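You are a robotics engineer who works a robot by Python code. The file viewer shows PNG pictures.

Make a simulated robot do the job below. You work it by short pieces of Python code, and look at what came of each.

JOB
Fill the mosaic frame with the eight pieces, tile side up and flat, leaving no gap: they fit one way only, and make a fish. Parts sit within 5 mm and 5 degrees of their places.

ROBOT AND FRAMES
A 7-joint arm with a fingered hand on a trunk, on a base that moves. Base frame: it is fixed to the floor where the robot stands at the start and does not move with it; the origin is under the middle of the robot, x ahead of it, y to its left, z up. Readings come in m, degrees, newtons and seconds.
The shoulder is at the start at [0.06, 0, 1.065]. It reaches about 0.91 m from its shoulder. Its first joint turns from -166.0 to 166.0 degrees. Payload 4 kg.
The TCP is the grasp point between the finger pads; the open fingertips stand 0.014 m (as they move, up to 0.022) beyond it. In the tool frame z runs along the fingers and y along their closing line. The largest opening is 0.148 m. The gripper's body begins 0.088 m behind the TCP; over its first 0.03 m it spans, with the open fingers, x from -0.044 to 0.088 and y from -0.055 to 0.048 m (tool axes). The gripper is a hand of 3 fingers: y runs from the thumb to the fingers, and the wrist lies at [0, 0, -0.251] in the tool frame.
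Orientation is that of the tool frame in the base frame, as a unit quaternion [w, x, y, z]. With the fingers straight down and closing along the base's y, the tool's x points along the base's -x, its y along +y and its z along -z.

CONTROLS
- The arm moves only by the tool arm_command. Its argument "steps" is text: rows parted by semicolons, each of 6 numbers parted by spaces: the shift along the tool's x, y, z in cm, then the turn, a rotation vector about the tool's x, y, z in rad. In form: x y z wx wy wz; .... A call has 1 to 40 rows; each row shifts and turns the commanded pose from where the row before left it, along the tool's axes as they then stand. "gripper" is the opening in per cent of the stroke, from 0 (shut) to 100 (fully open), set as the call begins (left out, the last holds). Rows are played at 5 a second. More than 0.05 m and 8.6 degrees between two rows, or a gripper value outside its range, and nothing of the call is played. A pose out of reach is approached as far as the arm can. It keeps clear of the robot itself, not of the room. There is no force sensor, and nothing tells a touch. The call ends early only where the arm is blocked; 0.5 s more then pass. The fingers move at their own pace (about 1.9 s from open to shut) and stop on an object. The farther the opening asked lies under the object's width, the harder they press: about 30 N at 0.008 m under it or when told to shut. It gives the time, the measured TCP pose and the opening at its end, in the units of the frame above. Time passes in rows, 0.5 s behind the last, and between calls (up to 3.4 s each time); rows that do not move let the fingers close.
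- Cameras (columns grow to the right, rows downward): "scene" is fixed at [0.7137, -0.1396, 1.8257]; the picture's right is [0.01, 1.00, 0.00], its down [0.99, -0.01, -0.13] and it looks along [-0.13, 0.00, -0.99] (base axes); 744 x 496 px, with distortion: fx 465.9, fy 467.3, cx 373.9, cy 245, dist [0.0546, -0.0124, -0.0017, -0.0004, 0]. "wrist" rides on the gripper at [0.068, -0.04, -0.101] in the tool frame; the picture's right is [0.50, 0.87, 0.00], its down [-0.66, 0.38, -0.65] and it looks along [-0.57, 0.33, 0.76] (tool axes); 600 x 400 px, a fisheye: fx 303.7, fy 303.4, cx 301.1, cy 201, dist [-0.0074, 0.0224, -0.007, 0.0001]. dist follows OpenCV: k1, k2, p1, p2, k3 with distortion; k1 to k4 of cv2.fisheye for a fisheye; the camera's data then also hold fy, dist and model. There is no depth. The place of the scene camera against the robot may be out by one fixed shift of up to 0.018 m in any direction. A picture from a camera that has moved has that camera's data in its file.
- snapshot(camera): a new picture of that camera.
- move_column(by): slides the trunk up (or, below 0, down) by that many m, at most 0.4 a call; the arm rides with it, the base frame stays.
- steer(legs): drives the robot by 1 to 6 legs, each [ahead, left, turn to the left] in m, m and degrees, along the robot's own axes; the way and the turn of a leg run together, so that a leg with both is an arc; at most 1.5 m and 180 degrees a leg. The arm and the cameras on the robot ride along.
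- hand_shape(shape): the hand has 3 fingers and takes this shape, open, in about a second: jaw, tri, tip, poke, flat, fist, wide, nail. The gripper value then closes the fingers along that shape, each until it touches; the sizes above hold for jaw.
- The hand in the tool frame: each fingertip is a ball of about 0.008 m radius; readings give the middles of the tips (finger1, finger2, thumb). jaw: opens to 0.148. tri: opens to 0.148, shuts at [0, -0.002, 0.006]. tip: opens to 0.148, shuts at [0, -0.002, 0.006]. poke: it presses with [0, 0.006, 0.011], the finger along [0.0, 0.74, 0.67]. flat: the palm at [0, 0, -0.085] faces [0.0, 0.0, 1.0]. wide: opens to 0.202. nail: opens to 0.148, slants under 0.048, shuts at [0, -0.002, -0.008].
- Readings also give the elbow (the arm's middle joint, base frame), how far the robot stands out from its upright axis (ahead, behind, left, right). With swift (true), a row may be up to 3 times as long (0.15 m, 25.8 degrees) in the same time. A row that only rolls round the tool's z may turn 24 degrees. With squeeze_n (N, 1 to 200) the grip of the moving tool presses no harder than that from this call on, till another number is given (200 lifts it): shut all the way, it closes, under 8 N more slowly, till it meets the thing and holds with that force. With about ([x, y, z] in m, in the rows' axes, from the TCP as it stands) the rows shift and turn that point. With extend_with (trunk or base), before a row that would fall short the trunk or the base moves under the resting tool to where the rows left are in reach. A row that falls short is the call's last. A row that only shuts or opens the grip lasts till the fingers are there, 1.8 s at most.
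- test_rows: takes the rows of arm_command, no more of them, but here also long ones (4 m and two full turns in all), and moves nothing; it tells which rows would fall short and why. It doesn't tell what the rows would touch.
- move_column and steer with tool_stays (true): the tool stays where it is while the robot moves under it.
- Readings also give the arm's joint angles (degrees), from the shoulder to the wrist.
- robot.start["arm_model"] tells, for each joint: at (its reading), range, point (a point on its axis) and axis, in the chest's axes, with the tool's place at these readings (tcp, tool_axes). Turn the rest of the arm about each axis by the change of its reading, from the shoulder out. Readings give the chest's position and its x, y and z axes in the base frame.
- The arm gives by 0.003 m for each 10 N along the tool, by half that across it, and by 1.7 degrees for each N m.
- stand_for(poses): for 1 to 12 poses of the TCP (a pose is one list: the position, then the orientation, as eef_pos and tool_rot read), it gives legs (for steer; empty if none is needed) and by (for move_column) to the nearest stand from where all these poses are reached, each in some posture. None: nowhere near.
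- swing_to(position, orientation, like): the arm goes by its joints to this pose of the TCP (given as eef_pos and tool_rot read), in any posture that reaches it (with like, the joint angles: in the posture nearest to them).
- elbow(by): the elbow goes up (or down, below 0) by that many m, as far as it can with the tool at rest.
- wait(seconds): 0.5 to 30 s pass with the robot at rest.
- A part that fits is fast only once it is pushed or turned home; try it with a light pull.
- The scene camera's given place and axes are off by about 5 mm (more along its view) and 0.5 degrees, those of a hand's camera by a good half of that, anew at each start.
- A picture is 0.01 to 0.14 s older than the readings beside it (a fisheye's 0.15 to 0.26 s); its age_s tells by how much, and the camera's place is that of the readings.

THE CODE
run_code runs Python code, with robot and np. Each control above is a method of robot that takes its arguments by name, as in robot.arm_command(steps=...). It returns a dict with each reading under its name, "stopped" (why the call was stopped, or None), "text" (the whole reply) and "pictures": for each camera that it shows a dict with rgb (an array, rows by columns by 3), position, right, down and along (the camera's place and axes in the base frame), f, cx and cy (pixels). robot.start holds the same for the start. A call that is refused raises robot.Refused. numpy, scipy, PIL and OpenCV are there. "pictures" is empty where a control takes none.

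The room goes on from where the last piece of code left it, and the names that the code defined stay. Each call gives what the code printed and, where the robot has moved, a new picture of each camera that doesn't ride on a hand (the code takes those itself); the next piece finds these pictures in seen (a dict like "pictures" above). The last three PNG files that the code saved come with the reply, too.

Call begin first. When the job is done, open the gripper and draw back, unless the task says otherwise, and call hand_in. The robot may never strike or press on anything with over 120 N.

Request:
begin()

```text
The code runs in /workdir/runs/start0.
clock: 0.0
eef_pos: [0.2698, -0.1797, 1.0473]
tool_rot: [0.0, -0.001, 1.0, 0.0]
opening: 0.1479
shape: jaw
fingertips: [[0.0705, 0.0404, 0.0059], [-0.0712, 0.0415, 0.0062], [-0.0001, -0.0821, 0.0055]]
joint angles: [-17.8, -19.4, -47.9, 126.6, -15.4, 67.4, -112.3]
elbow: [-0.0175, -0.0527, 1.3917]
trunk travel left (down, up): [-0.5, 0.09]
robot x, y, heading: [0.0005, 0.0036, -0.2]
stands out: [0.352, 0.285, 0.309, 0.271]
chest position: [-0.0007, -0.0, 1.0655]
chest axes: [[1.0, 0.0, 0.0], [0.0, 1.0, 0.0], [0.0, 0.0, 1.0]]
at 0 s; pictures: scene
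```

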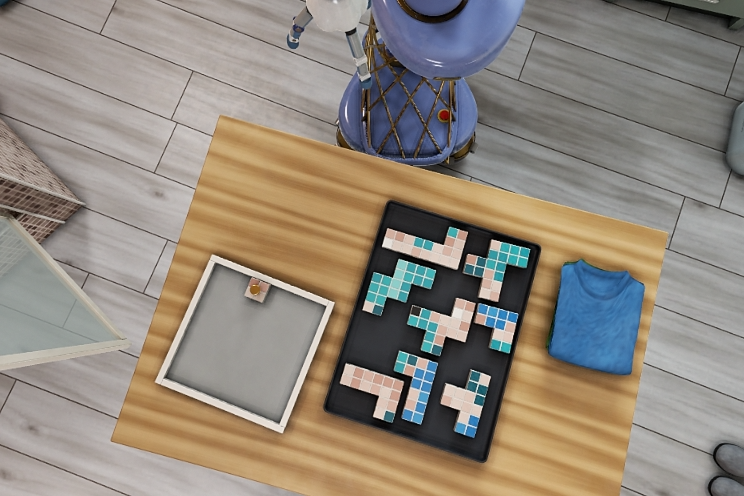

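```python
from PIL import Image
import cv2
print({k:v for k,v in robot.start.items() if k!='pictures'})
p=robot.start['pictures']['scene']
print({k:v for k,v in p.items() if k!='rgb'})
im=Image.fromarray(p['rgb'])
im.crop((310,190,560,470)).resize((1250,1400),Image.LANCZOS).save('a.png')
im.crop((140,240,350,450)).resize((1050,1050),Image.LANCZOS).save('b.png')
```

```text
{'stopped': None, 'text': 'clock: 0.0\neef_pos: [0.2698, -0.1797, 1.0473]\ntool_rot: [0.0, -0.001, 1.0, 0.0]\nopening: 0.1479\nshape: jaw\nfingertips: [[0.0705, 0.0404, 0.0059], [-0.0712, 0.0415, 0.0062], [-0.0001, -0.0821, 0.0055]]\njoint angles: [-17.8, -19.4, -47.9, 126.6, -15.4, 67.4, -112.3]\nelbow: [-0.0175, -0.0527, 1.3917]\ntrunk travel left (down, up): [-0.5, 0.09]\nrobot x, y, heading: [0.0005, 0.0036, -0.2]\nstands out: [0.352, 0.285, 0.309, 0.271]\nchest position: [-0.0007, -0.0, 1.0655]\nchest axes: [[1.0, 0.0, 0.0], [0.0, 1.0, 0.0], [0.0, 0.0, 1.0]]', 'clock': 0.0, 'eef_pos': [0.2698, -0.1797, 1.0473], 'tool_rot': [0.0, -0.001, 1.0, 0.0], 'opening': 0.1479, 'shape': 'jaw', 'fingertips': [[0.0705, 0.0404, 0.0059], [-0.0712, 0.0415, 0.0062], [-0.0001, -0.0821, 0.0055]], 'joint angles': [-17.8, -19.4, -47.9, 126.6, -15.4, 67.4, -112.3], 'elbow': [-0.0175, -0.0527, 1.3917], 'trunk travel left (down, up)': [-0.5, 0.09], 'robot x, y, heading': [0.0005, 0.0036, -0.2], 'stands out': [0.352, 0.285, 0.309, 0.271], 'chest position': [-0.0007, -0.0, 1.0655], 'chest axes': [[1.0, 0.0, 0.0], [0.0, 1.0, 0.0], [0.0, 0.0, 1.0]], 'arm_model': {'at': [-17.83, -19.36, -47.86, 126.61, -15.44, 67.41, -112.31], 'range': [[-164.0, 164.0], [-84.0, 118.0], [-147.0, 147.0], [2.0, 147.0], [-164.0, 164.0], [-115.0, 115.0], [-172.0, 172.0]], 'point': [[0.06, 0.0, -0.1617], [0.06, 0.0, 0.0002], [0.0282, -0.0103, 0.0955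], [-0.0159, -0.0529, 0.3259], [0.0813, -0.1033, 0.3186], [0.2692, -0.1804, 0.2342], [0.2692, -0.1804, 0.1642]], 'axis': [[0.0, 0.0, -1.0], [-0.3062, 0.952, 0.0], [-0.3155, -0.1015, 0.9435], [0.4605, 0.8529, 0.2458], [0.8542, -0.3505, -0.3841], [0.3796, 0.9251, 0.0], [0.0, 0.0, -1.0]], 'slides': [False, False, False, False, False, False, False], 'tcp': [0.2692, -0.1804, -0.0165], 'tool_axes': [[-1.0, 0.0001, 0.0], [0.0001, 1.0, 0.0], [0.0, 0.0, -1.0]]}}
{'position': array([ 0.7137, -0.1396,  1.8257]), 'right': array([0.0057, 1.    , 0.    ]), 'down': array([ 0.9918, -0.0056, -0.1276]), 'along': array([-1.276e-01,  7.000e-04, -9.918e-01]), 'f': 465.9, 'cx': 373.9, 'cy': 245.0, 'fy': 467.3, 'dist': array([ 0.0546, -0.0124, -0.0017, -0.0004,  0.    ]), 'model': 'radial', 'age_s': 0.028}
at 0 s; pictures: a.png, b.png
```

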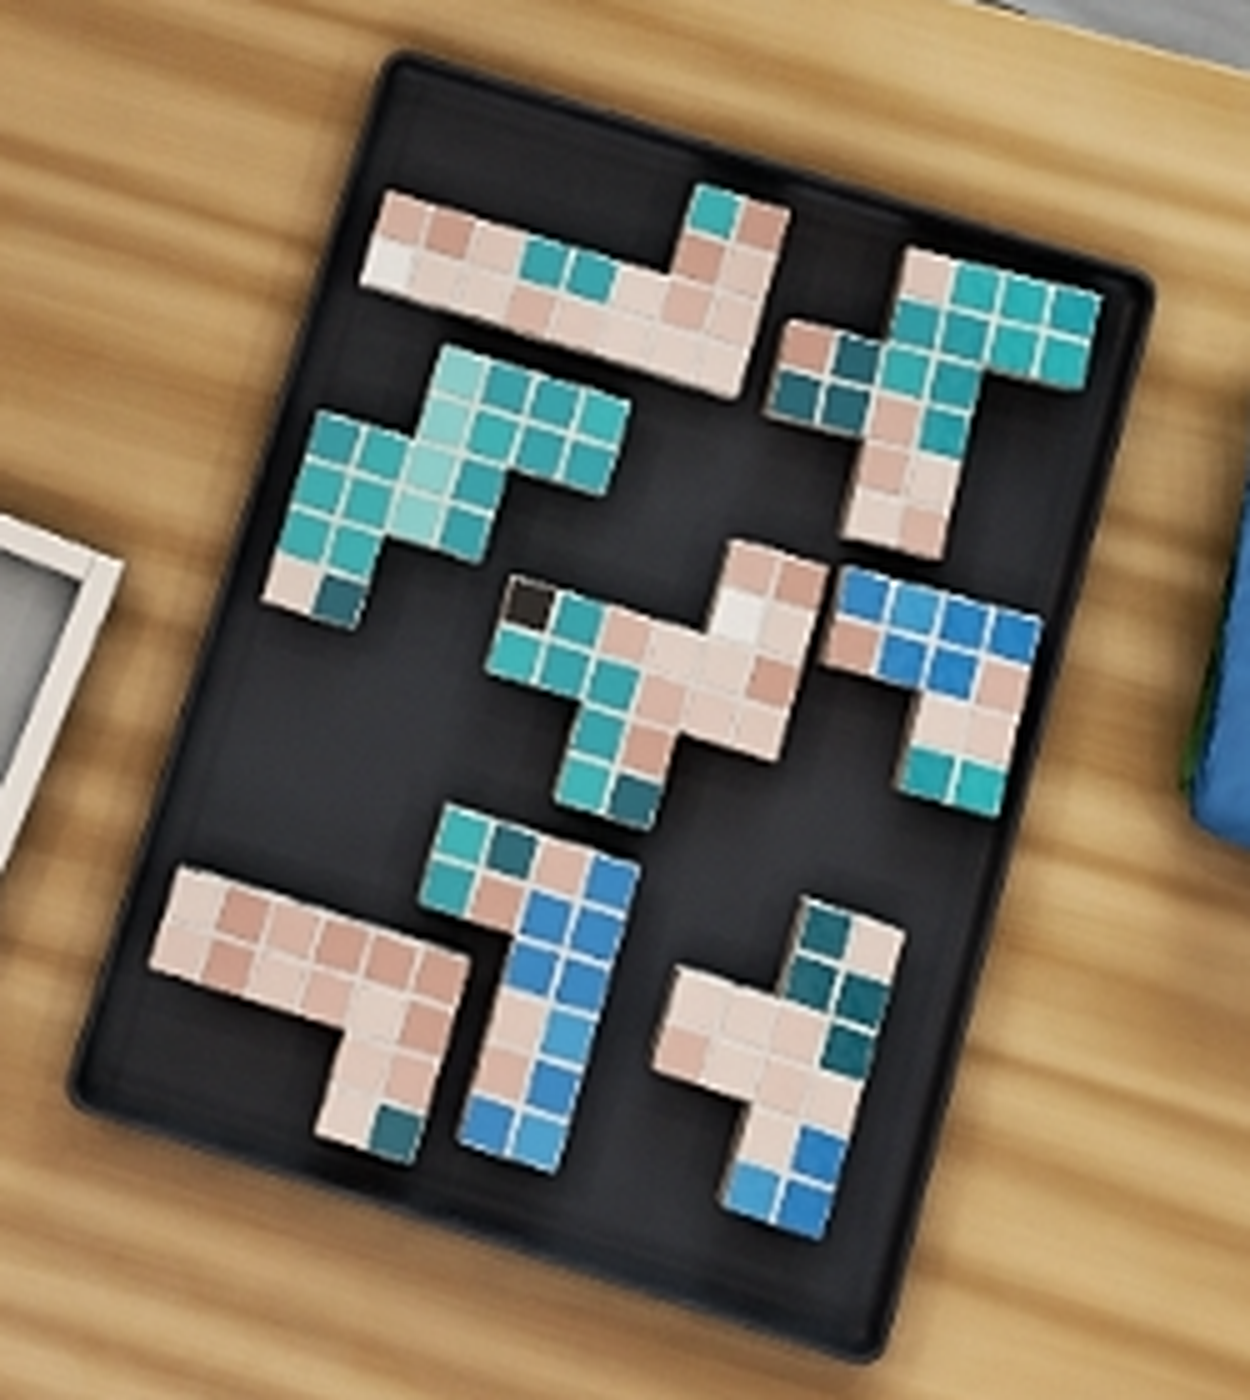

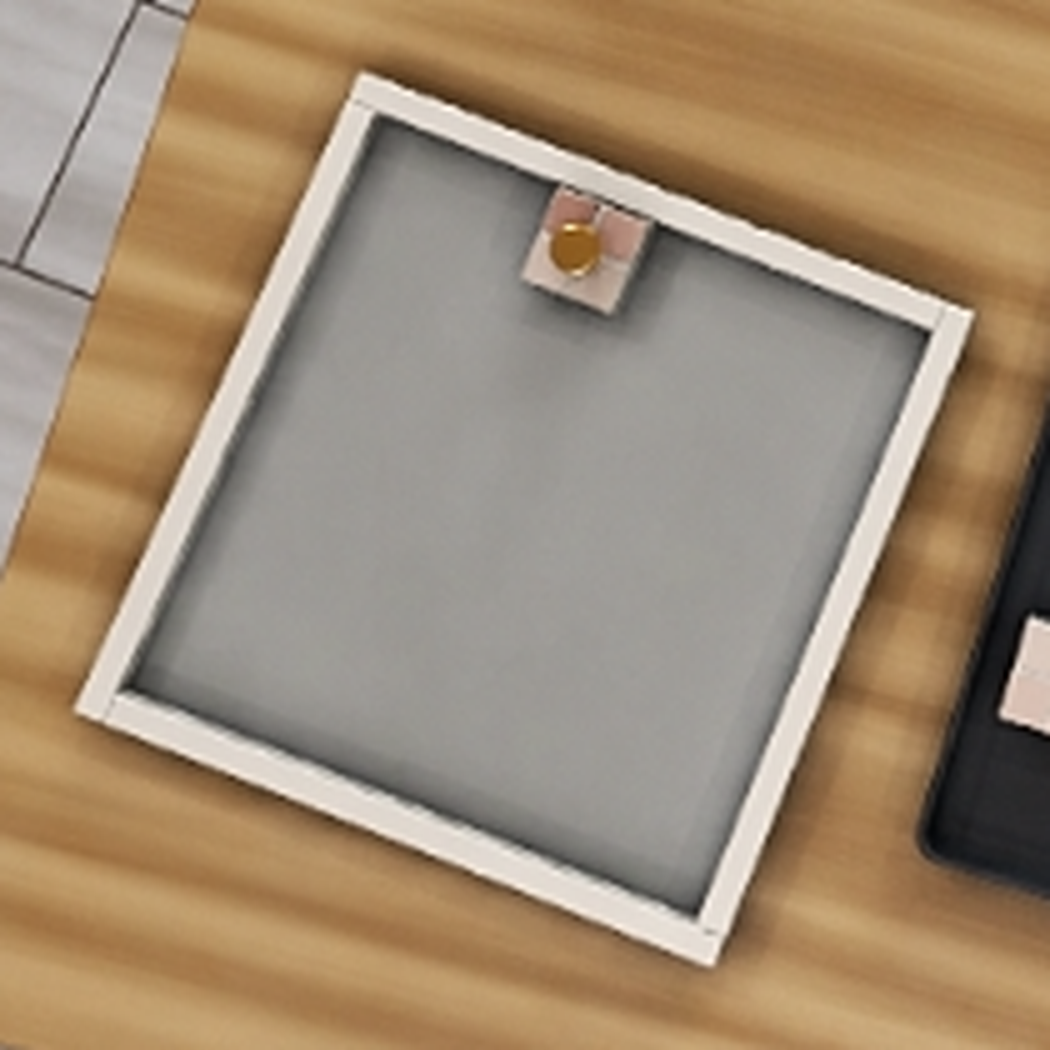

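```python
P={'A':[(1,0),(1,1),(1,2),(1,3),(0,3)],
'B':[(0,1),(0,2),(1,0),(1,1),(2,1)],
'C':[(0,1),(0,2),(1,0),(1,1),(2,0)],
'D':[(0,2),(1,0),(1,1),(1,2),(2,1)],
'E':[(0,0),(0,1),(1,1)],
'F':[(0,0),(0,1),(0,2),(1,2)],
'G':[(0,0),(0,1),(1,1),(2,1)],
'H':[(0,1),(1,0),(1,1),(2,1)]}
def rotc(cells,k):
    c=list(cells)
    for _ in range(k): c=[(-b,a) for a,b in c]   # CCW seen from above (row=x, col=y)
    return c
sols=[]
def solve(board,left,pl):
    free=[(r,c) for r in range(6) for c in range(6) if (r,c) not in board]
    if not free: sols.append((dict(board),dict(pl))); return
    f=free[0]
    for n in left:
        for k in range(4):
            c=rotc(P[n],k); m=min(c)
            cs=[(a-m[0]+f[0],b-m[1]+f[1]) for a,b in c]
            if all(0<=a<6 and 0<=b<6 and (a,b) not in board for a,b in cs):
                b2=dict(board); b2.update({x:n for x in cs})
                solve(b2,[x for x in left if x!=n],{**pl,n:(k,cs)})
solve({(0,2):'#'},list(P),{})
print(len(sols))
for b,pl in sols:
    print('\n'.join(' '.join(b[(r,c)] for c in range(6)) for r in range(6))); print(pl)
r=robot.snapshot(camera='wrist')
print(r.keys())
w=r['pictures']['wrist']; print({k:v for k,v in w.items() if k!='rgb'})
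Image.fromarray(w['rgb']).resize((1200,800),Image.LANCZOS).save('w.png')
```

```text
1
D D # F F F
A D D C B F
A D C C B B
A C C B B H
A A G E H H
G G G E E H
{'D': (1, [(0, 0), (2, 1), (1, 1), (0, 1), (1, 2)]), 'F': (0, [(0, 3), (0, 4), (0, 5), (1, 5)]), 'A': (3, [(1, 0), (2, 0), (3, 0), (4, 0), (4, 1)]), 'C': (2, [(3, 2), (3, 1), (2, 3), (2, 2), (1, 3)]), 'B': (2, [(3, 4), (3, 3), (2, 5), (2, 4), (1, 4)]), 'H': (0, [(3, 5), (4, 4), (4, 5), (5, 5)]), 'G': (3, [(4, 2), (5, 2), (5, 1), (5, 0)]), 'E': (2, [(5, 4), (5, 3), (4, 3)])}
dict_keys(['stopped', 'text', 'taken', 'pictures'])
{'position': array([ 0.2005, -0.2203,  1.15  ]), 'right': array([-5.002e-01,  8.660e-01,  4.000e-04]), 'down': array([0.655 , 0.378 , 0.6543]), 'along': array([ 0.5665,  0.3275, -0.7562]), 'f': 303.7, 'cx': 301.1, 'cy': 201.0, 'fy': 303.4, 'dist': array([-0.0074,  0.0224, -0.007 ,  0.0001]), 'model': 'fisheye', 'age_s': 0.221}
at 0 s; pictures: w.png
```

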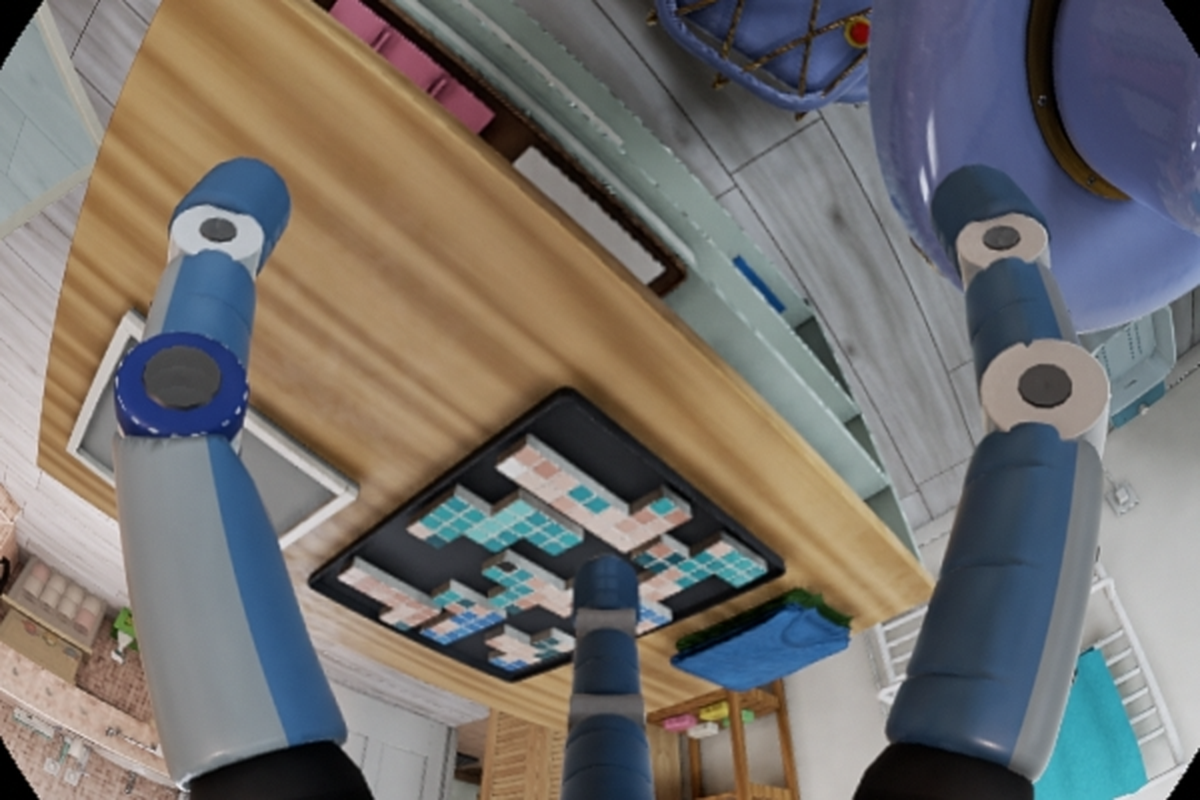

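```python
from scipy.spatial.transform import Rotation as Ro
from scipy.optimize import least_squares
SOL=sols[0][1]
def camR(c): return np.array([c['right'],c['down'],c['along']],float).T
def Kmat(c): return np.array([[c['f'],0,c['cx']],[0,c['fy'],c['cy']],[0,0,1.]])
def proj_cam(c,q):
    q=np.atleast_2d(q); d=c['dist']
    if c['model']=='fisheye':
        r=np.hypot(q[:,0],q[:,1])+1e-12; th=np.arctan2(r,q[:,2])
        td=th*(1+d[0]*th**2+d[1]*th**4+d[2]*th**6+d[3]*th**8)
        x=q[:,0]/r*td; y=q[:,1]/r*td
    else:
        a=q[:,0]/q[:,2]; b=q[:,1]/q[:,2]; r2=a*a+b*b
        k=1+d[0]*r2+d[1]*r2**2+d[4]*r2**3
        x=a*k+2*d[2]*a*b+d[3]*(r2+2*a*a); y=b*k+d[2]*(r2+2*b*b)+2*d[3]*a*b
    return np.c_[c['f']*x+c['cx'],c['fy']*y+c['cy']]
def proj(c,X):
    return proj_cam(c,(np.atleast_2d(X)-c['position'])@camR(c))
def ray(c,uv):
    uv=np.atleast_2d(np.array(uv,float)); d=c['dist']
    if c['model']=='fisheye':
        x=(uv[:,0]-c['cx'])/c['f']; y=(uv[:,1]-c['cy'])/c['fy']; td=np.hypot(x,y)+1e-12; th=td.copy()
        for _ in range(20): th=td/(1+d[0]*th**2+d[1]*th**4+d[2]*th**6+d[3]*th**8)
        q=np.c_[x/td*np.sin(th),y/td*np.sin(th),np.cos(th)]
    else:
        n=cv2.undistortPoints(uv.reshape(-1,1,2),Kmat(c),np.array(d)).reshape(-1,2)
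        q=np.c_[n,np.ones(len(n))]; q/=np.linalg.norm(q,axis=1)[:,None]
    return q@camR(c).T
def onz(c,uv,z):
    d=ray(c,uv); t=(z-c['position'][2])/d[:,2]
    return c['position']+d*t[:,None]
def tri(obs):
    A=np.zeros((3,3)); b=np.zeros(3)
    for c,uv in obs:
        d=ray(c,uv)[0]; M=np.eye(3)-np.outer(d,d); A+=M; b+=M@c['position']
    X=np.linalg.solve(A,b)
    return X,[np.round(proj(c,X)[0]-uv,1) for c,uv in obs]
S0=robot.start['pictures']['scene']; W0=w
def sa(u,v): return np.array([310+(u+.5)/5-.5,190+(v+.5)/5-.5])
def sb(u,v): return np.array([140+(u+.5)/5-.5,240+(v+.5)/5-.5])
def ww(u,v): return np.array([(u+.5)/2-.5,(v+.5)/2-.5])
for n,a,b in [('frame TR',sb(973,314),ww(358,487)),('frame TL',sb(362,72),ww(131,311)),('A corner',sa(360,285),ww(497,468)),('A c2',sa(387,190),ww(524,446)),('table corner',np.array([668,233.]),ww(935,587)),('table c2',np.array([111,441.]),ww(38,463))]:
    print(n,tri([(S0,a),(W0,b)]))
```

```text
frame TR (array([ 0.70654631, -0.22109961,  0.77137413]), [array([ 3.4, -0.3]), array([-3.6, -0.9])])
frame TL (array([ 0.60072567, -0.49127853,  0.77374329]), [array([5.7, 1.6]), array([-6. , -2.3])])
A corner (array([ 0.58248341, -0.11446524,  0.79146876]), [array([ 3.2, -0.8]), array([-4.1, -0.9])])
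A c2 (array([ 0.5407992 , -0.10447744,  0.79583152]), [array([ 2.1, -0.6]), array([-3. , -0.7])])
table corner (array([0.55525678, 0.52711906, 0.76100692]), [array([-0.7,  0.6]), array([0.6, 0.1])])
table c2 (array([ 1.00110011, -0.69754588,  0.75181214]), [array([5.2, 1.1]), array([-3.2, -1. ])])
at 0 s; pictures: none, as the robot has not moved
```

```python
def ortho(c,z,x0,x1,y0,y1,res=0.001,ang=0,org=(0,0),interp=cv2.INTER_CUBIC):
    xs=np.arange(x0,x1,res); ys=np.arange(y0,y1,res)
    X,Y=np.meshgrid(xs,ys,indexing='ij')
    ca,sn=np.cos(np.radians(ang)),np.sin(np.radians(ang))
    Pw=np.c_[org[0]+ca*X.ravel()-sn*Y.ravel(),org[1]+sn*X.ravel()+ca*Y.ravel(),np.full(X.size,z)]
    uv=proj(c,Pw).astype(np.float32)
    return cv2.remap(c['rgb'],uv[:,0].reshape(X.shape),uv[:,1].reshape(X.shape),interp)
for n,uv in [('tabl near-right',(221,115)),('near-left',(668,233)),('far-right',(111,441)),('fr',(213,254)),('fr',(334,302)),('fr',(283,433)),('fr',(155,382)),('tray',(388,200)),('tray',(541,245)),('tray',(487,463)),('tray',(323,411))]:
    print(n,onz(S0,uv,0.76).round(3))
print('base front',onz(S0,(410,165),0.25),onz(S0,(410,165),0.1))
def qd(yaw):
    R=Ro.from_euler('z',yaw,degrees=True)*Ro.from_matrix(np.diag([-1,1,-1.]))
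    return R
def q4(R): 
    q=R.as_quat(); return [float(q[3]),float(q[0]),float(q[1]),float(q[2])]
for pts in [[(0.62,-0.48),(0.72,-0.24),(0.98,-0.35),(0.88,-0.6)],[(0.58,-0.05),(0.63,0.17),(0.96,0.08),(0.9,-0.15)]]:
    print(robot.stand_for(poses=[[x,y,0.79]+q4(qd(0)) for x,y in pts])['text'])
```

```text
tabl near-right [[ 0.266 -0.499  0.76 ]]
near-left [[0.554 0.529 0.76 ]]
far-right [[ 0.996 -0.704  0.76 ]]
fr [[ 0.595 -0.507  0.76 ]]
fr [[ 0.706 -0.23   0.76 ]]
fr [[ 0.987 -0.339  0.76 ]]
fr [[ 0.876 -0.62   0.76 ]]
tray [[ 0.471 -0.105  0.76 ]]
tray [[0.579 0.244 0.76 ]]
tray [[1.05  0.102 0.76 ]]
tray [[ 0.942 -0.252  0.76 ]]
base front [[ 0.23209171 -0.01132489  0.25      ]] [[0.18624463 0.00088636 0.1       ]]
legs: None
by: None
legs: None
by: None
at 0 s; pictures: scene
```

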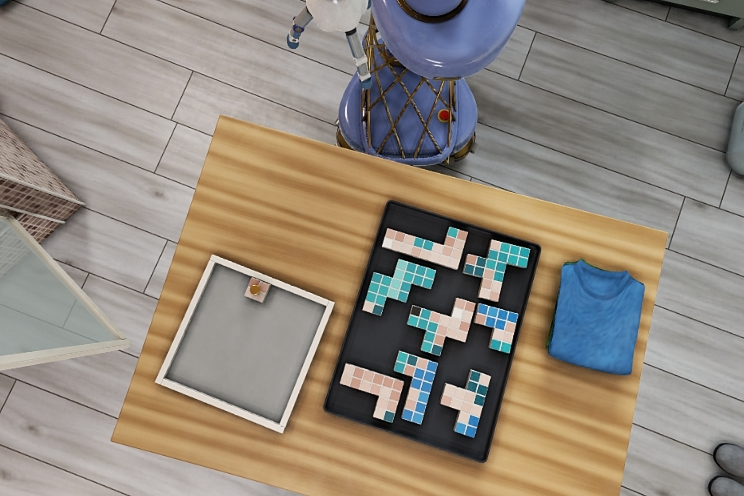

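```python
import time
n_=np.array([0.963,-0.27])
for x,y in [(0.65,-0.4),(0.72,-0.42),(0.78,-0.44),(0.84,-0.45),(0.9,-0.47),(0.95,-0.37),(0.58,-0.02),(0.65,-0.07),(0.77,0.02),(0.87,-0.04),(0.9,-0.14),(0.93,0.07)]:
    r=robot.stand_for(poses=[[x,y,0.79]+q4(qd(-15))])
    print((x,y),round(n_@[x,y]-0.391,3),r['text'].replace('\n',' '))
```

```text
(0.65, -0.4) 0.343 legs: [[0.15, -0.075, 0.0]] by: 0.0
(0.72, -0.42) 0.416 legs: [[0.15, -0.15, 0.0], [0.0, 0.0, -15.0]] by: 0.0
(0.78, -0.44) 0.479 legs: [[0.375, -0.825, 0.0]] by: 0.0
(0.84, -0.45) 0.539 legs: [[0.45, -0.825, 0.0]] by: 0.0
(0.9, -0.47) 0.603 legs: [[0.45, -0.825, 0.0]] by: 0.0
(0.95, -0.37) 0.624 legs: None by: None
(0.58, -0.02) 0.173 legs: [] by: 0.0
(0.65, -0.07) 0.254 legs: [[0.075, 0.0, 0.0]] by: 0.0
(0.77, 0.02) 0.345 legs: [[0.225, 0.225, 0.0]] by: 0.0
(0.87, -0.04) 0.458 legs: [[0.225, 0.075, 0.0], [0.0, 0.0, -15.0]] by: 0.0
(0.9, -0.14) 0.514 legs: None by: None
(0.93, 0.07) 0.486 legs: None by: None
at 0 s; pictures: scene
```

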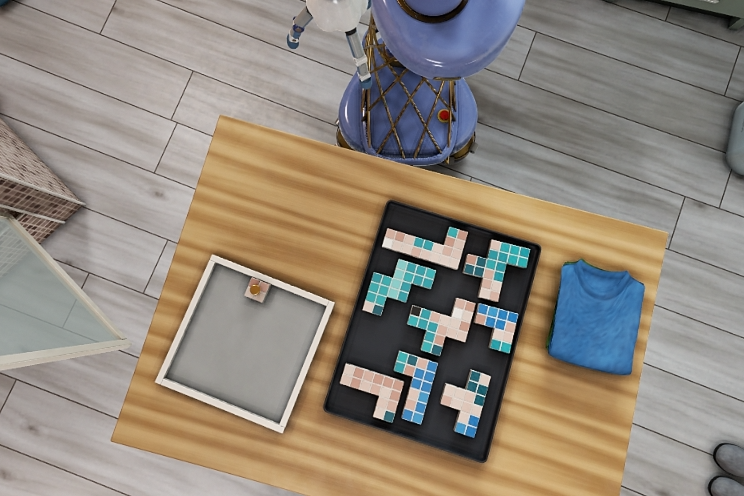

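```python
ST=dict(robot.start)
def upd(r):
    global ST
    ST={k:v for k,v in r.items() if k!='pictures'}
    if r.get('stopped'): print('STOPPED:',r['stopped'])
    return r
def pose():
    q=ST['tool_rot']; return np.array(ST['eef_pos'],float),Ro.from_quat([q[1],q[2],q[3],q[0]])
def brief():
    p,R=pose(); M=R.as_matrix()
    print('t',ST['clock'],'p',p.round(4),'yaw',round(np.degrees(np.arctan2(-M[0,1],M[1,1])),2),'z-axis',M[:,2].round(3),'open',ST['opening'],'J',ST['joint angles'],'base',ST['robot x, y, heading'],'chest',ST['chest position'])
def mkrows(p0,R0,p1,R1,step=0.03,astep=6.):
    rv=(R0.inv()*R1).as_rotvec()
    n=int(max(1,np.ceil(np.linalg.norm(p1-p0)/step-1e-6),np.ceil(np.degrees(np.linalg.norm(rv))/astep-1e-6)))
    rows=[];R=R0
    for i in range(n):
        d=R.inv().apply((p1-p0)/n)*100
        rows.append(list(d)+list(rv/n)); R=R*Ro.from_rotvec(rv/n)
    return rows
def fmt(rows): return '; '.join(' '.join('%.5f'%x for x in r) for r in rows)
def play(rows,**kw):
    for i in range(0,len(rows),40):
        r=upd(robot.arm_command(steps=fmt(rows[i:i+40]),**kw))
        if r.get('stopped'): break
    return r
def goto(p1,R1=None,step=0.03,astep=6.,**kw):
    p0,R0=pose()
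    if R1 is None: R1=R0
    return play(mkrows(p0,R0,np.array(p1,float),R1,step,astep),**kw)
def grip(g,**kw):
    return upd(robot.arm_command(steps='0 0 0 0 0 0',gripper=g,**kw))
def snap(name=None,scale=2):
    w=robot.snapshot(camera='wrist')['pictures']['wrist']
    if name: Image.fromarray(w['rgb']).resize((600*scale,400*scale),Image.LANCZOS).save(name)
    return w
for sh in ['tip','tri','nail','jaw']:
    r=upd(robot.hand_shape(shape=sh)); print(sh,r['fingertips'],r['opening'])
    for g in [45,30,20]:
        r=grip(g); print('  ',g,r['fingertips'],r['opening'])
        if g==30: snap(sh+'.png',1)
print(r['text'])
ims=[np.array(Image.open(s+'.png')) for s in ['tip','tri','nail','jaw']]
Image.fromarray(np.vstack([np.hstack(ims[:2]),np.hstack(ims[2:])])).save('shapes.png')
```

```text
tip [[0.0705, 0.0404, 0.0059], [-0.0712, 0.0415, 0.0062], [-0.0001, -0.0821, 0.0055]] 0.1479
   45 [[0.0349, 0.0199, 0.0064], [-0.0355, 0.0202, 0.0057], [0.0005, -0.041, 0.0054]] 0.0666
   30 [[0.0226, 0.0125, 0.0046], [-0.0211, 0.0126, 0.0044], [-0.0002, -0.0282, 0.0049]] 0.0422
   20 [[0.0196, 0.0112, 0.0045], [-0.0193, 0.0106, 0.0049], [-0.0003, -0.022, 0.0042]] 0.0307
tri [[0.0696, 0.0398, 0.0078], [-0.0702, 0.0393, 0.0073], [0.0001, -0.0816, 0.0074]] 0.141
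   45 [[0.0348, 0.0197, 0.0061], [-0.0342, 0.0199, 0.0056], [-0.0002, -0.0432, 0.0058]] 0.0665
   30 [[0.0252, 0.0139, 0.0053], [-0.0247, 0.0136, 0.0062], [0.0, -0.0292, 0.0066]] 0.0423
   20 [[0.0191, 0.0108, 0.0049], [-0.0187, 0.0099, 0.0045], [0.0009, -0.0219, 0.0055]] 0.0296
nail [[0.069, 0.0395, 0.0061], [-0.0688, 0.039, 0.0051], [0.0005, -0.0804, 0.0068]] 0.1403
   45 [[0.0347, 0.02, 0.0028], [-0.0342, 0.0201, 0.0027], [-0.0002, -0.0413, 0.0035]] 0.0671
   30 [[0.0241, 0.0133, -0.0099], [-0.0238, 0.0141, -0.0099], [-0.0003, -0.0311, -0.0058]] 0.0451
   20 [[0.0194, 0.0109, -0.0077], [-0.0188, 0.0115, -0.0082], [0.0001, -0.0227, -0.0079]] 0.0282
jaw [[0.0694, 0.0403, 0.0074], [-0.0692, 0.0399, 0.0078], [0.0002, -0.0809, 0.0064]] 0.1424
   45 [[0.0347, 0.0201, 0.0057], [-0.0352, 0.0201, 0.0063], [0.0003, -0.0411, 0.0057]] 0.0654
   30 [[0.0212, 0.0118, 0.0039], [-0.021, 0.0123, 0.0038], [-0.0003, -0.0274, 0.0051]] 0.0421
   20 [[0.0174, 0.0104, 0.0053], [-0.018, 0.0101, 0.0046], [0.0005, -0.0221, 0.0054]] 0.0297
clock: 22.7
eef_pos: [0.2698, -0.1797, 1.0473]
tool_rot: [0.0, -0.001, 1.0, 0.0]
opening: 0.0297
shape: jaw
fingertips: [[0.0174, 0.0104, 0.0053], [-0.018, 0.0101, 0.0046], [0.0005, -0.0221, 0.0054]]
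joint angles: [-17.8, -19.4, -47.9, 126.6, -15.4, 67.4, -112.3]
elbow: [-0.0175, -0.0527, 1.3917]
joints allow a turn about the tool's z of: [300.0, -120.0]
trunk travel left (down, up): [-0.5, 0.09]
robot x, y, heading: [0.0005, 0.0036, -0.2]
stands out: [0.328, 0.285, 0.309, 0.261]
chest position: [-0.0007, -0.0, 1.0655]
chest axes: [[1.0, 0.0, 0.0], [0.0, 1.0, 0.0], [0.0, 0.0, 1.0]]
at 23 s; pictures: scene, nail.png, jaw.png, shapes.png
```

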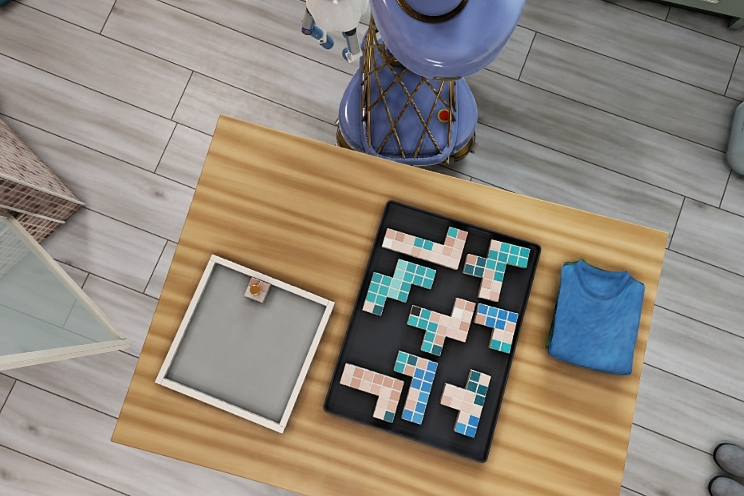

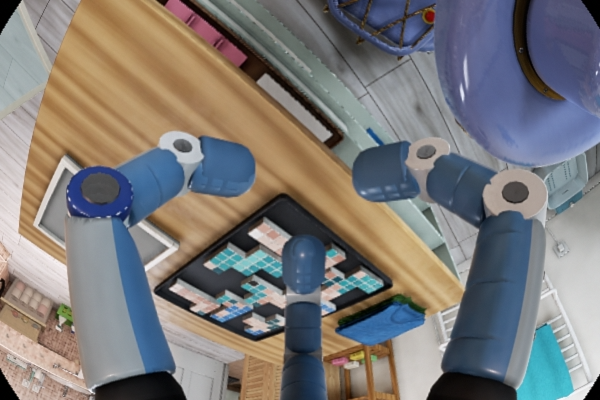

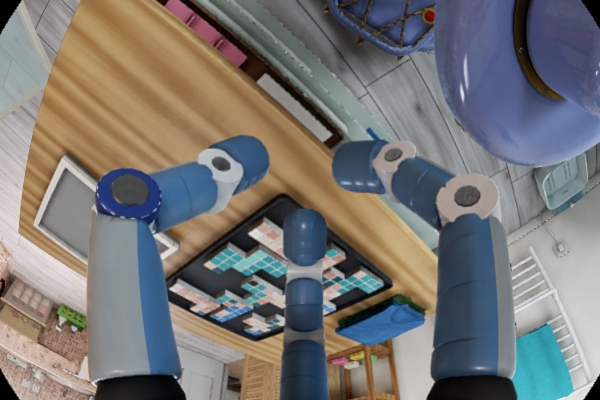

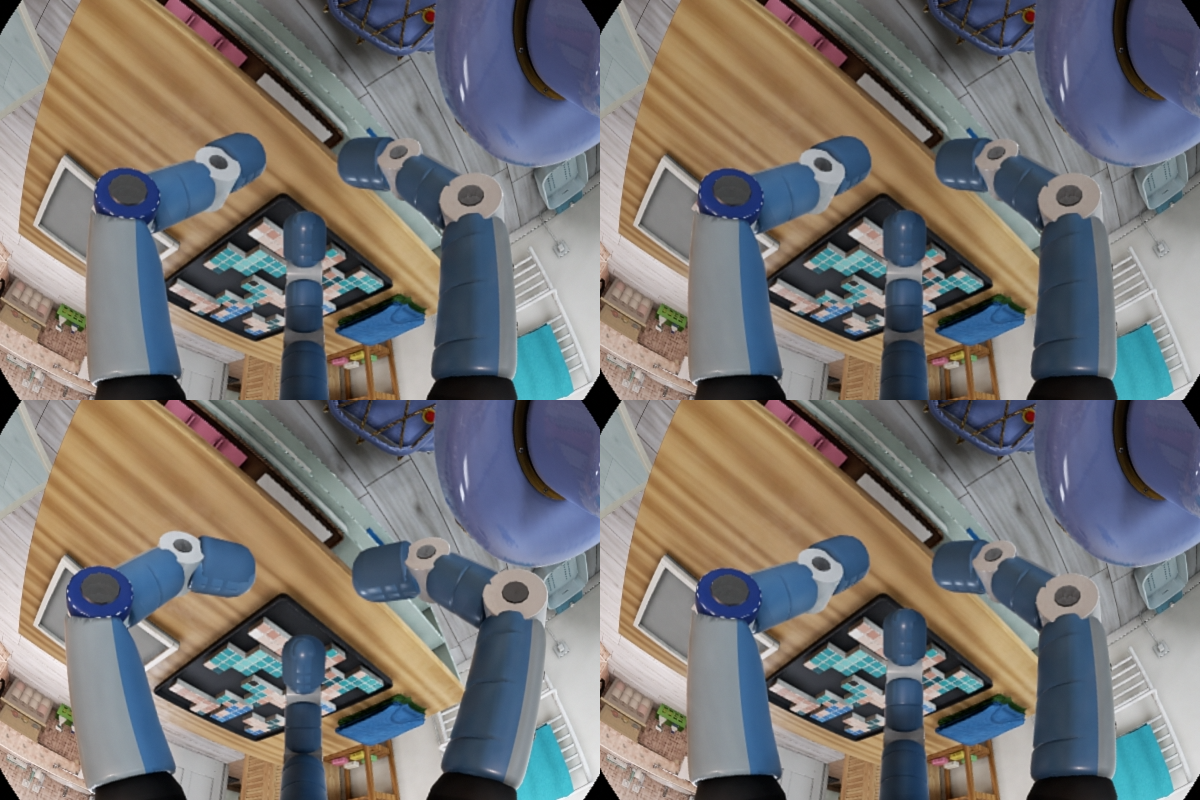

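```python
grip(100)
upd(robot.move_column(by=0.08)); brief()
print(robot.test_rows(steps=fmt(mkrows(*pose(),np.array([0.45,-0.35,1.3]),qd(0))))['text'])
goto([0.45,-0.35,1.3],qd(0)); brief()
LOOK=[]
for yaw in [-20,-80,-140]:
    goto([0.45,-0.35,1.3],qd(yaw),astep=8); brief()
    LOOK.append(snap())
ims=[np.rot90(l['rgb'],2) for l in LOOK]
for i,im in enumerate(ims): Image.fromarray(im).resize((1200,800),Image.LANCZOS).save(f'l{i}.png')
```

```text
t 26.1 p [ 0.2691 -0.1798  1.1275] yaw 0.11 z-axis [ 0.  0. -1.] open 0.1475 J [-17.8, -19.5, -47.6, 126.4, -15.4, 67.8, -112.2] base [0.0005, 0.0036, -0.2] chest [-0.0003, 0.0002, 1.1423]
every row is in reach
fingertips at the last pose, as now bent (base frame): [[0.378, -0.31, 1.295], [0.52, -0.31, 1.295], [0.449, -0.434, 1.295]]
t 30.0 p [ 0.4487 -0.3493  1.2987] yaw 0.11 z-axis [ 0.    -0.002 -1.   ] open 0.1476 J [41.9, 40.0, -0.4, 25.1, 0.2, 114.8, -132.1] base [0.0004, 0.0037, -0.2] chest [-0.0005, -0.0009, 1.1457]
t 30.9 p [ 0.4487 -0.3494  1.2991] yaw -10.21 z-axis [ 0.006 -0.003 -1.   ] open 0.1476 J [41.7, 39.6, -1.5, 25.7, 1.3, 114.4, -122.1] base [0.0005, 0.0036, -0.2] chest [-0.0004, -0.0012, 1.1457]
t 33.2 p [ 0.4498 -0.3507  1.2987] yaw -80.02 z-axis [ 0.001 -0.008 -1.   ] open 0.1476 J [41.8, 40.6, 0.2, 23.6, -0.6, 115.5, -51.9] base [0.0005, 0.0036, -0.2] chest [0.0008, 0.0006, 1.1443]
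t 34.1 p [ 0.4465 -0.3502  1.2996] yaw -94.94 z-axis [ 0.007 -0.002 -1.   ] open 0.1476 J [41.7, 39.6, -1.4, 25.5, 1.1, 114.5, -37.2] base [0.0005, 0.0036, -0.2] chest [0.0004, 0.0008, 1.1443]
at 34 s; pictures: scene, l0.png, l1.png, l2.png
```

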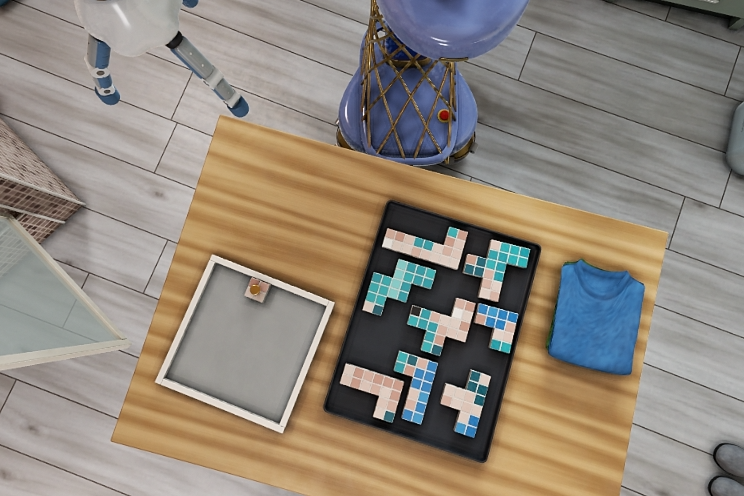

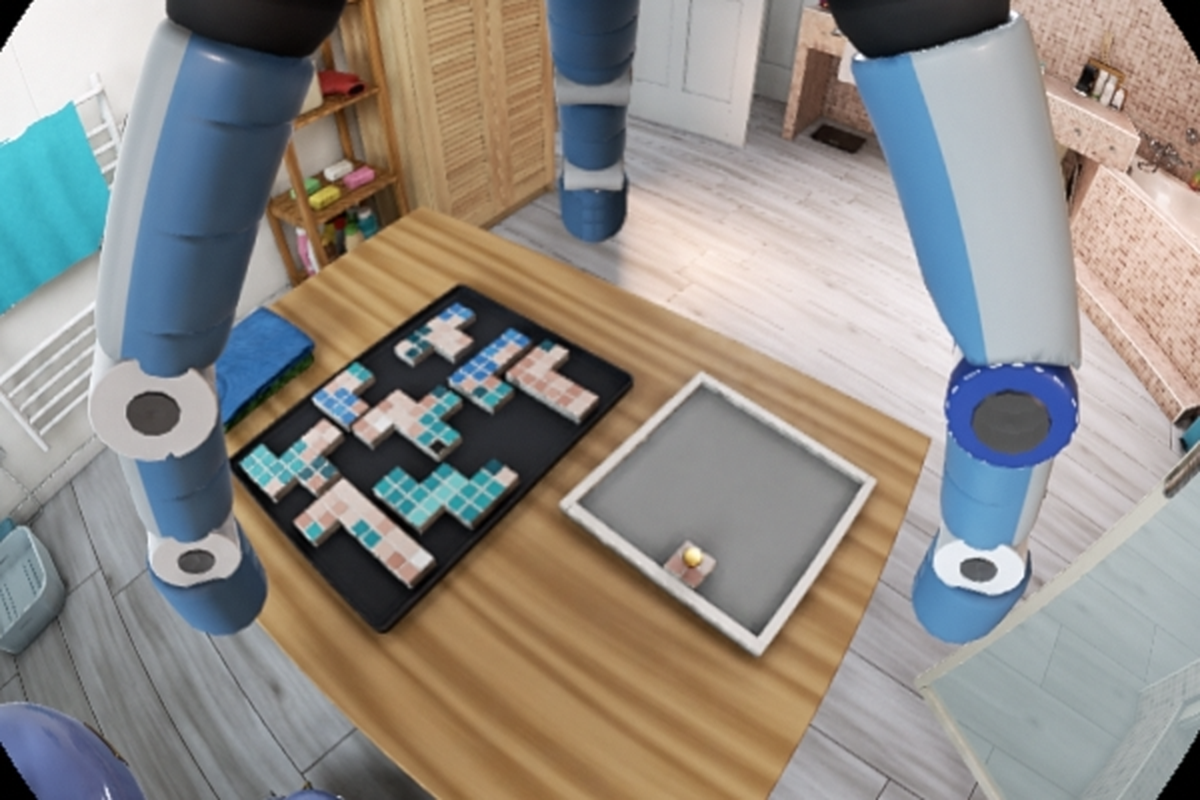

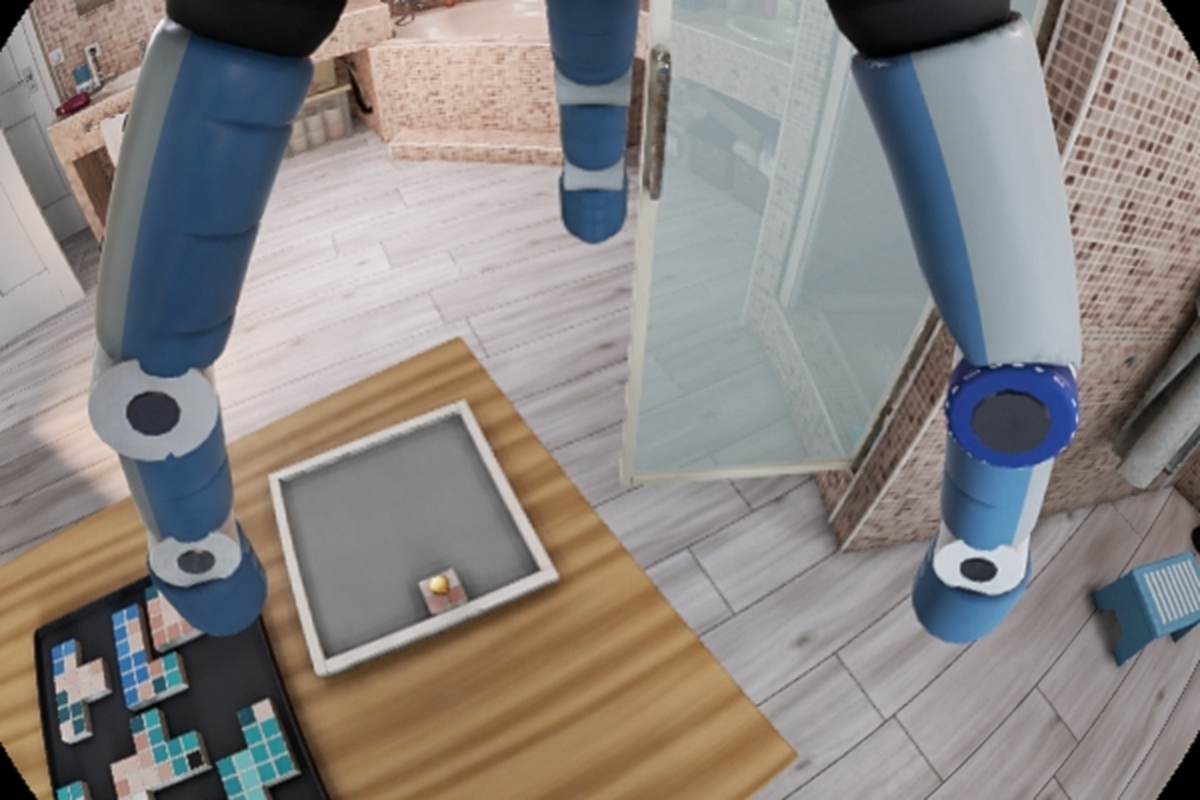

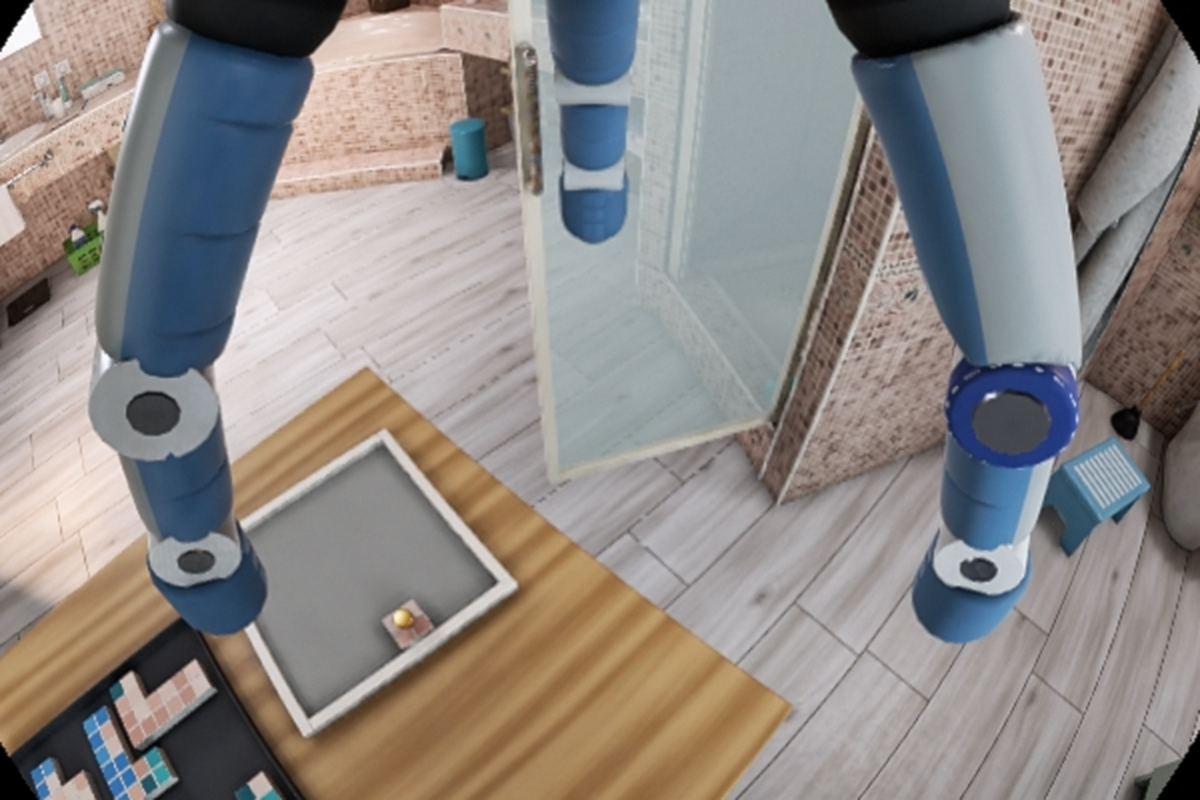

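```python
def wr(u,v): return np.array([599-((u+.5)/2-.5),399-((v+.5)/2-.5)])
print('near right',tri([(LOOK[1],wr(797,757)),(LOOK[2],wr(793,707)),(S0,np.array([221,115.]))]))
print('far right',tri([(LOOK[0],wr(931,437)),(LOOK[1],wr(460,337)),(W0,ww(38,463))]))
print('frame TL',tri([(LOOK[0],wr(760,657)),(LOOK[1],wr(557,577)),(W0,ww(131,311))]))
print('frame TR',tri([(LOOK[0],wr(560,503)),(LOOK[1],wr(317,672)),(W0,ww(358,487))]))
print('far left',onz(LOOK[0],wr(418,207),0.755))
print('door',onz(LOOK[1],wr(624,486),0.0),onz(S0,(130,345),0.0),'wall corner',onz(LOOK[1],wr(842,552),0.0))
goto([0.38,-0.15,1.15],qd(-15),astep=8); brief()
goto([0.38,-0.15,1.15],qd(50),astep=8); brief()
LOOK.append(snap())
Image.fromarray(np.rot90(LOOK[-1]['rgb'],2)).resize((1200,800),Image.LANCZOS).save('l0.png')
```

```text
near right (array([ 0.2909855 , -0.46533677,  0.81980482]), [array([-1. ,  2.5]), array([-1.4,  3.5]), array([6. , 0.1])])
far right (array([ 1.00633123, -0.68752242,  0.74759357]), [array([-0.7, -0.1]), array([-0.1, -0.4]), array([0.3, 0.4])])
frame TL (array([ 0.60814169, -0.48320325,  0.76478415]), [array([-0.2,  1.5]), array([-1. , -0.7]), array([-0.1, -0.3])])
frame TR (array([ 0.72551567, -0.20954157,  0.75849927]), [array([-1.9,  0.6]), array([-1.3, -1.5]), array([1.3, 1.5])])
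far left [[1.27711773 0.3484093  0.755     ]]
door [[ 0.90953336 -1.03710786  0.        ]] [[ 8.55257387e-01 -1.06414218e+00  2.22044605e-16]] wall corner [[ 0.31686992 -1.23788779  0.        ]]
t 36.6 p [ 0.3806 -0.1494  1.1496] yaw -14.95 z-axis [-0.001 -0.004 -1.   ] open 0.1476 J [36.0, 0.4, 11.3, 110.5, -0.4, 69.0, -99.7] base [0.0005, 0.0036, -0.2] chest [0.0006, 0.0007, 1.1443]
t 38.8 p [ 0.3807 -0.1496  1.1498] yaw 50.31 z-axis [-0.004 -0.002 -1.   ] open 0.1476 J [35.2, 0.5, 10.4, 110.3, -0.3, 69.3, -164.9] base [0.0005, 0.0036, -0.2] chest [0.0007, 0.0007, 1.1443]
at 39 s; pictures: scene, l0.png
```

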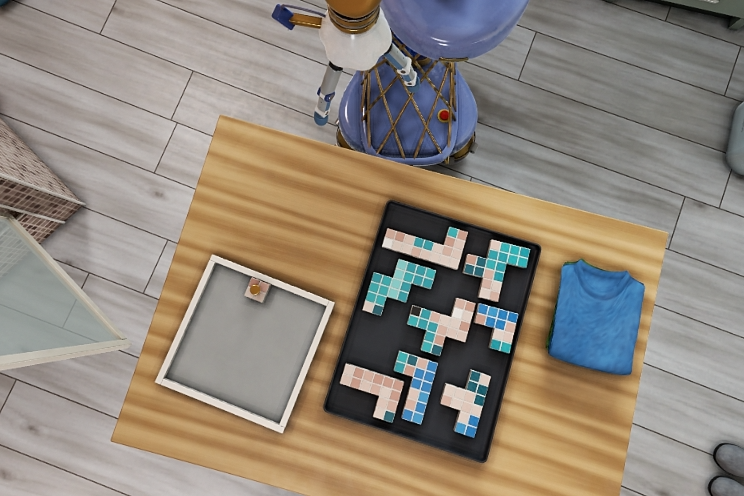

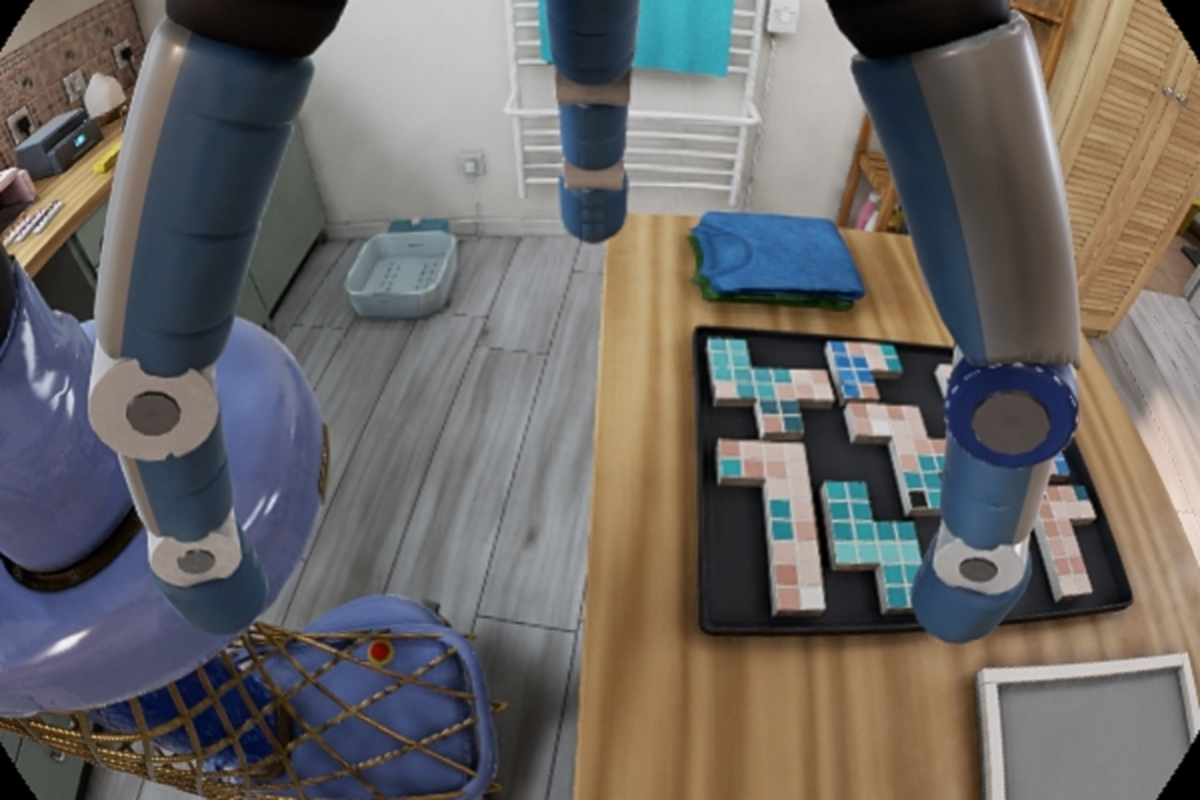

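```python
E=np.vstack([onz(LOOK[3],wr(*uv),0.75) for uv in [(609,214),(598,400),(586,600),(576,790)]]+[onz(LOOK[1],wr(797,757),0.75),onz(LOOK[2],wr(793,707),0.75)])
print(E.round(3))
k=np.polyfit(E[:,1],E[:,0],1); TA=-np.degrees(np.arctan(k[0])); nT=np.array([np.cos(np.radians(TA)),np.sin(np.radians(TA))]); tT=np.array([-nT[1],nT[0]])
dE=(E[:,:2]@nT).mean(); print(TA,dE,E[:,:2]@nT,E[:,:2]@tT)
def T2W(d,s): return nT*(dE+d)+tT*s
def W2T(p): p=np.asarray(p)[...,:2]; return np.stack([p@nT-dE,p@tT],-1)
print('frame',W2T([[0.608,-0.483],[0.7255,-0.2095]]),'A',W2T([0.58,-0.02]), 'far', W2T([[1.006,-0.6875],[1.277,0.348]]))
def drive_to(xy,hd):
    x,y,h=ST['robot x, y, heading']; d=np.array(xy)-[x,y]; c,s=np.cos(np.radians(h)),np.sin(np.radians(h))
    legs=[]
    dh=(hd-h+180)%360-180
    if abs(dh)>0.7: legs.append([0,0,float(dh)]); c,s=np.cos(np.radians(hd)),np.sin(np.radians(hd))
    legs.append([float(c*d[0]+s*d[1]),float(-s*d[0]+c*d[1]),0])
    r=upd(robot.steer(legs=legs)); print('base',ST['robot x, y, heading'],'table coords',W2T(ST['robot x, y, heading'][:2]).round(3)); return r
goto([0.38,-0.15,1.05],qd(-15),astep=8)
drive_to(T2W(-0.27,0.0),TA); brief()
```

```text
[[ 0.521  0.557  0.75 ]
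 [ 0.44   0.191  0.75 ]
 [ 0.391 -0.033  0.75 ]
 [ 0.357 -0.195  0.75 ]
 [ 0.277 -0.48   0.75 ]
 [ 0.277 -0.479  0.75 ]]
-13.265342120468576 0.38385753182026566 [0.37913953 0.38480222 0.38824346 0.39192389 0.37970261 0.37933348] [ 0.66115394  0.28731119  0.05810475 -0.10834864 -0.40414526 -0.40275369]
frame [[ 0.3187494  -0.33060022]
 [ 0.37035665 -0.03743612]] A [0.18525604 0.11362104] far [[ 0.75305468 -0.43831823]
 [ 0.77921693  0.63173634]]
base [0.1118, -0.0274, -13.0] table coords [-0.269 -0.001]
t 43.4 p [ 0.4492 -0.2618  1.0491] yaw -28.24 z-axis [-0.     0.006 -1.   ] open 0.1476 J [32.0, 7.4, 7.1, 121.3, -0.9, 51.6, -99.0] base [0.1118, -0.0274, -13.0] chest [0.1118, -0.0284, 1.1445]
at 43 s; pictures: scene
```

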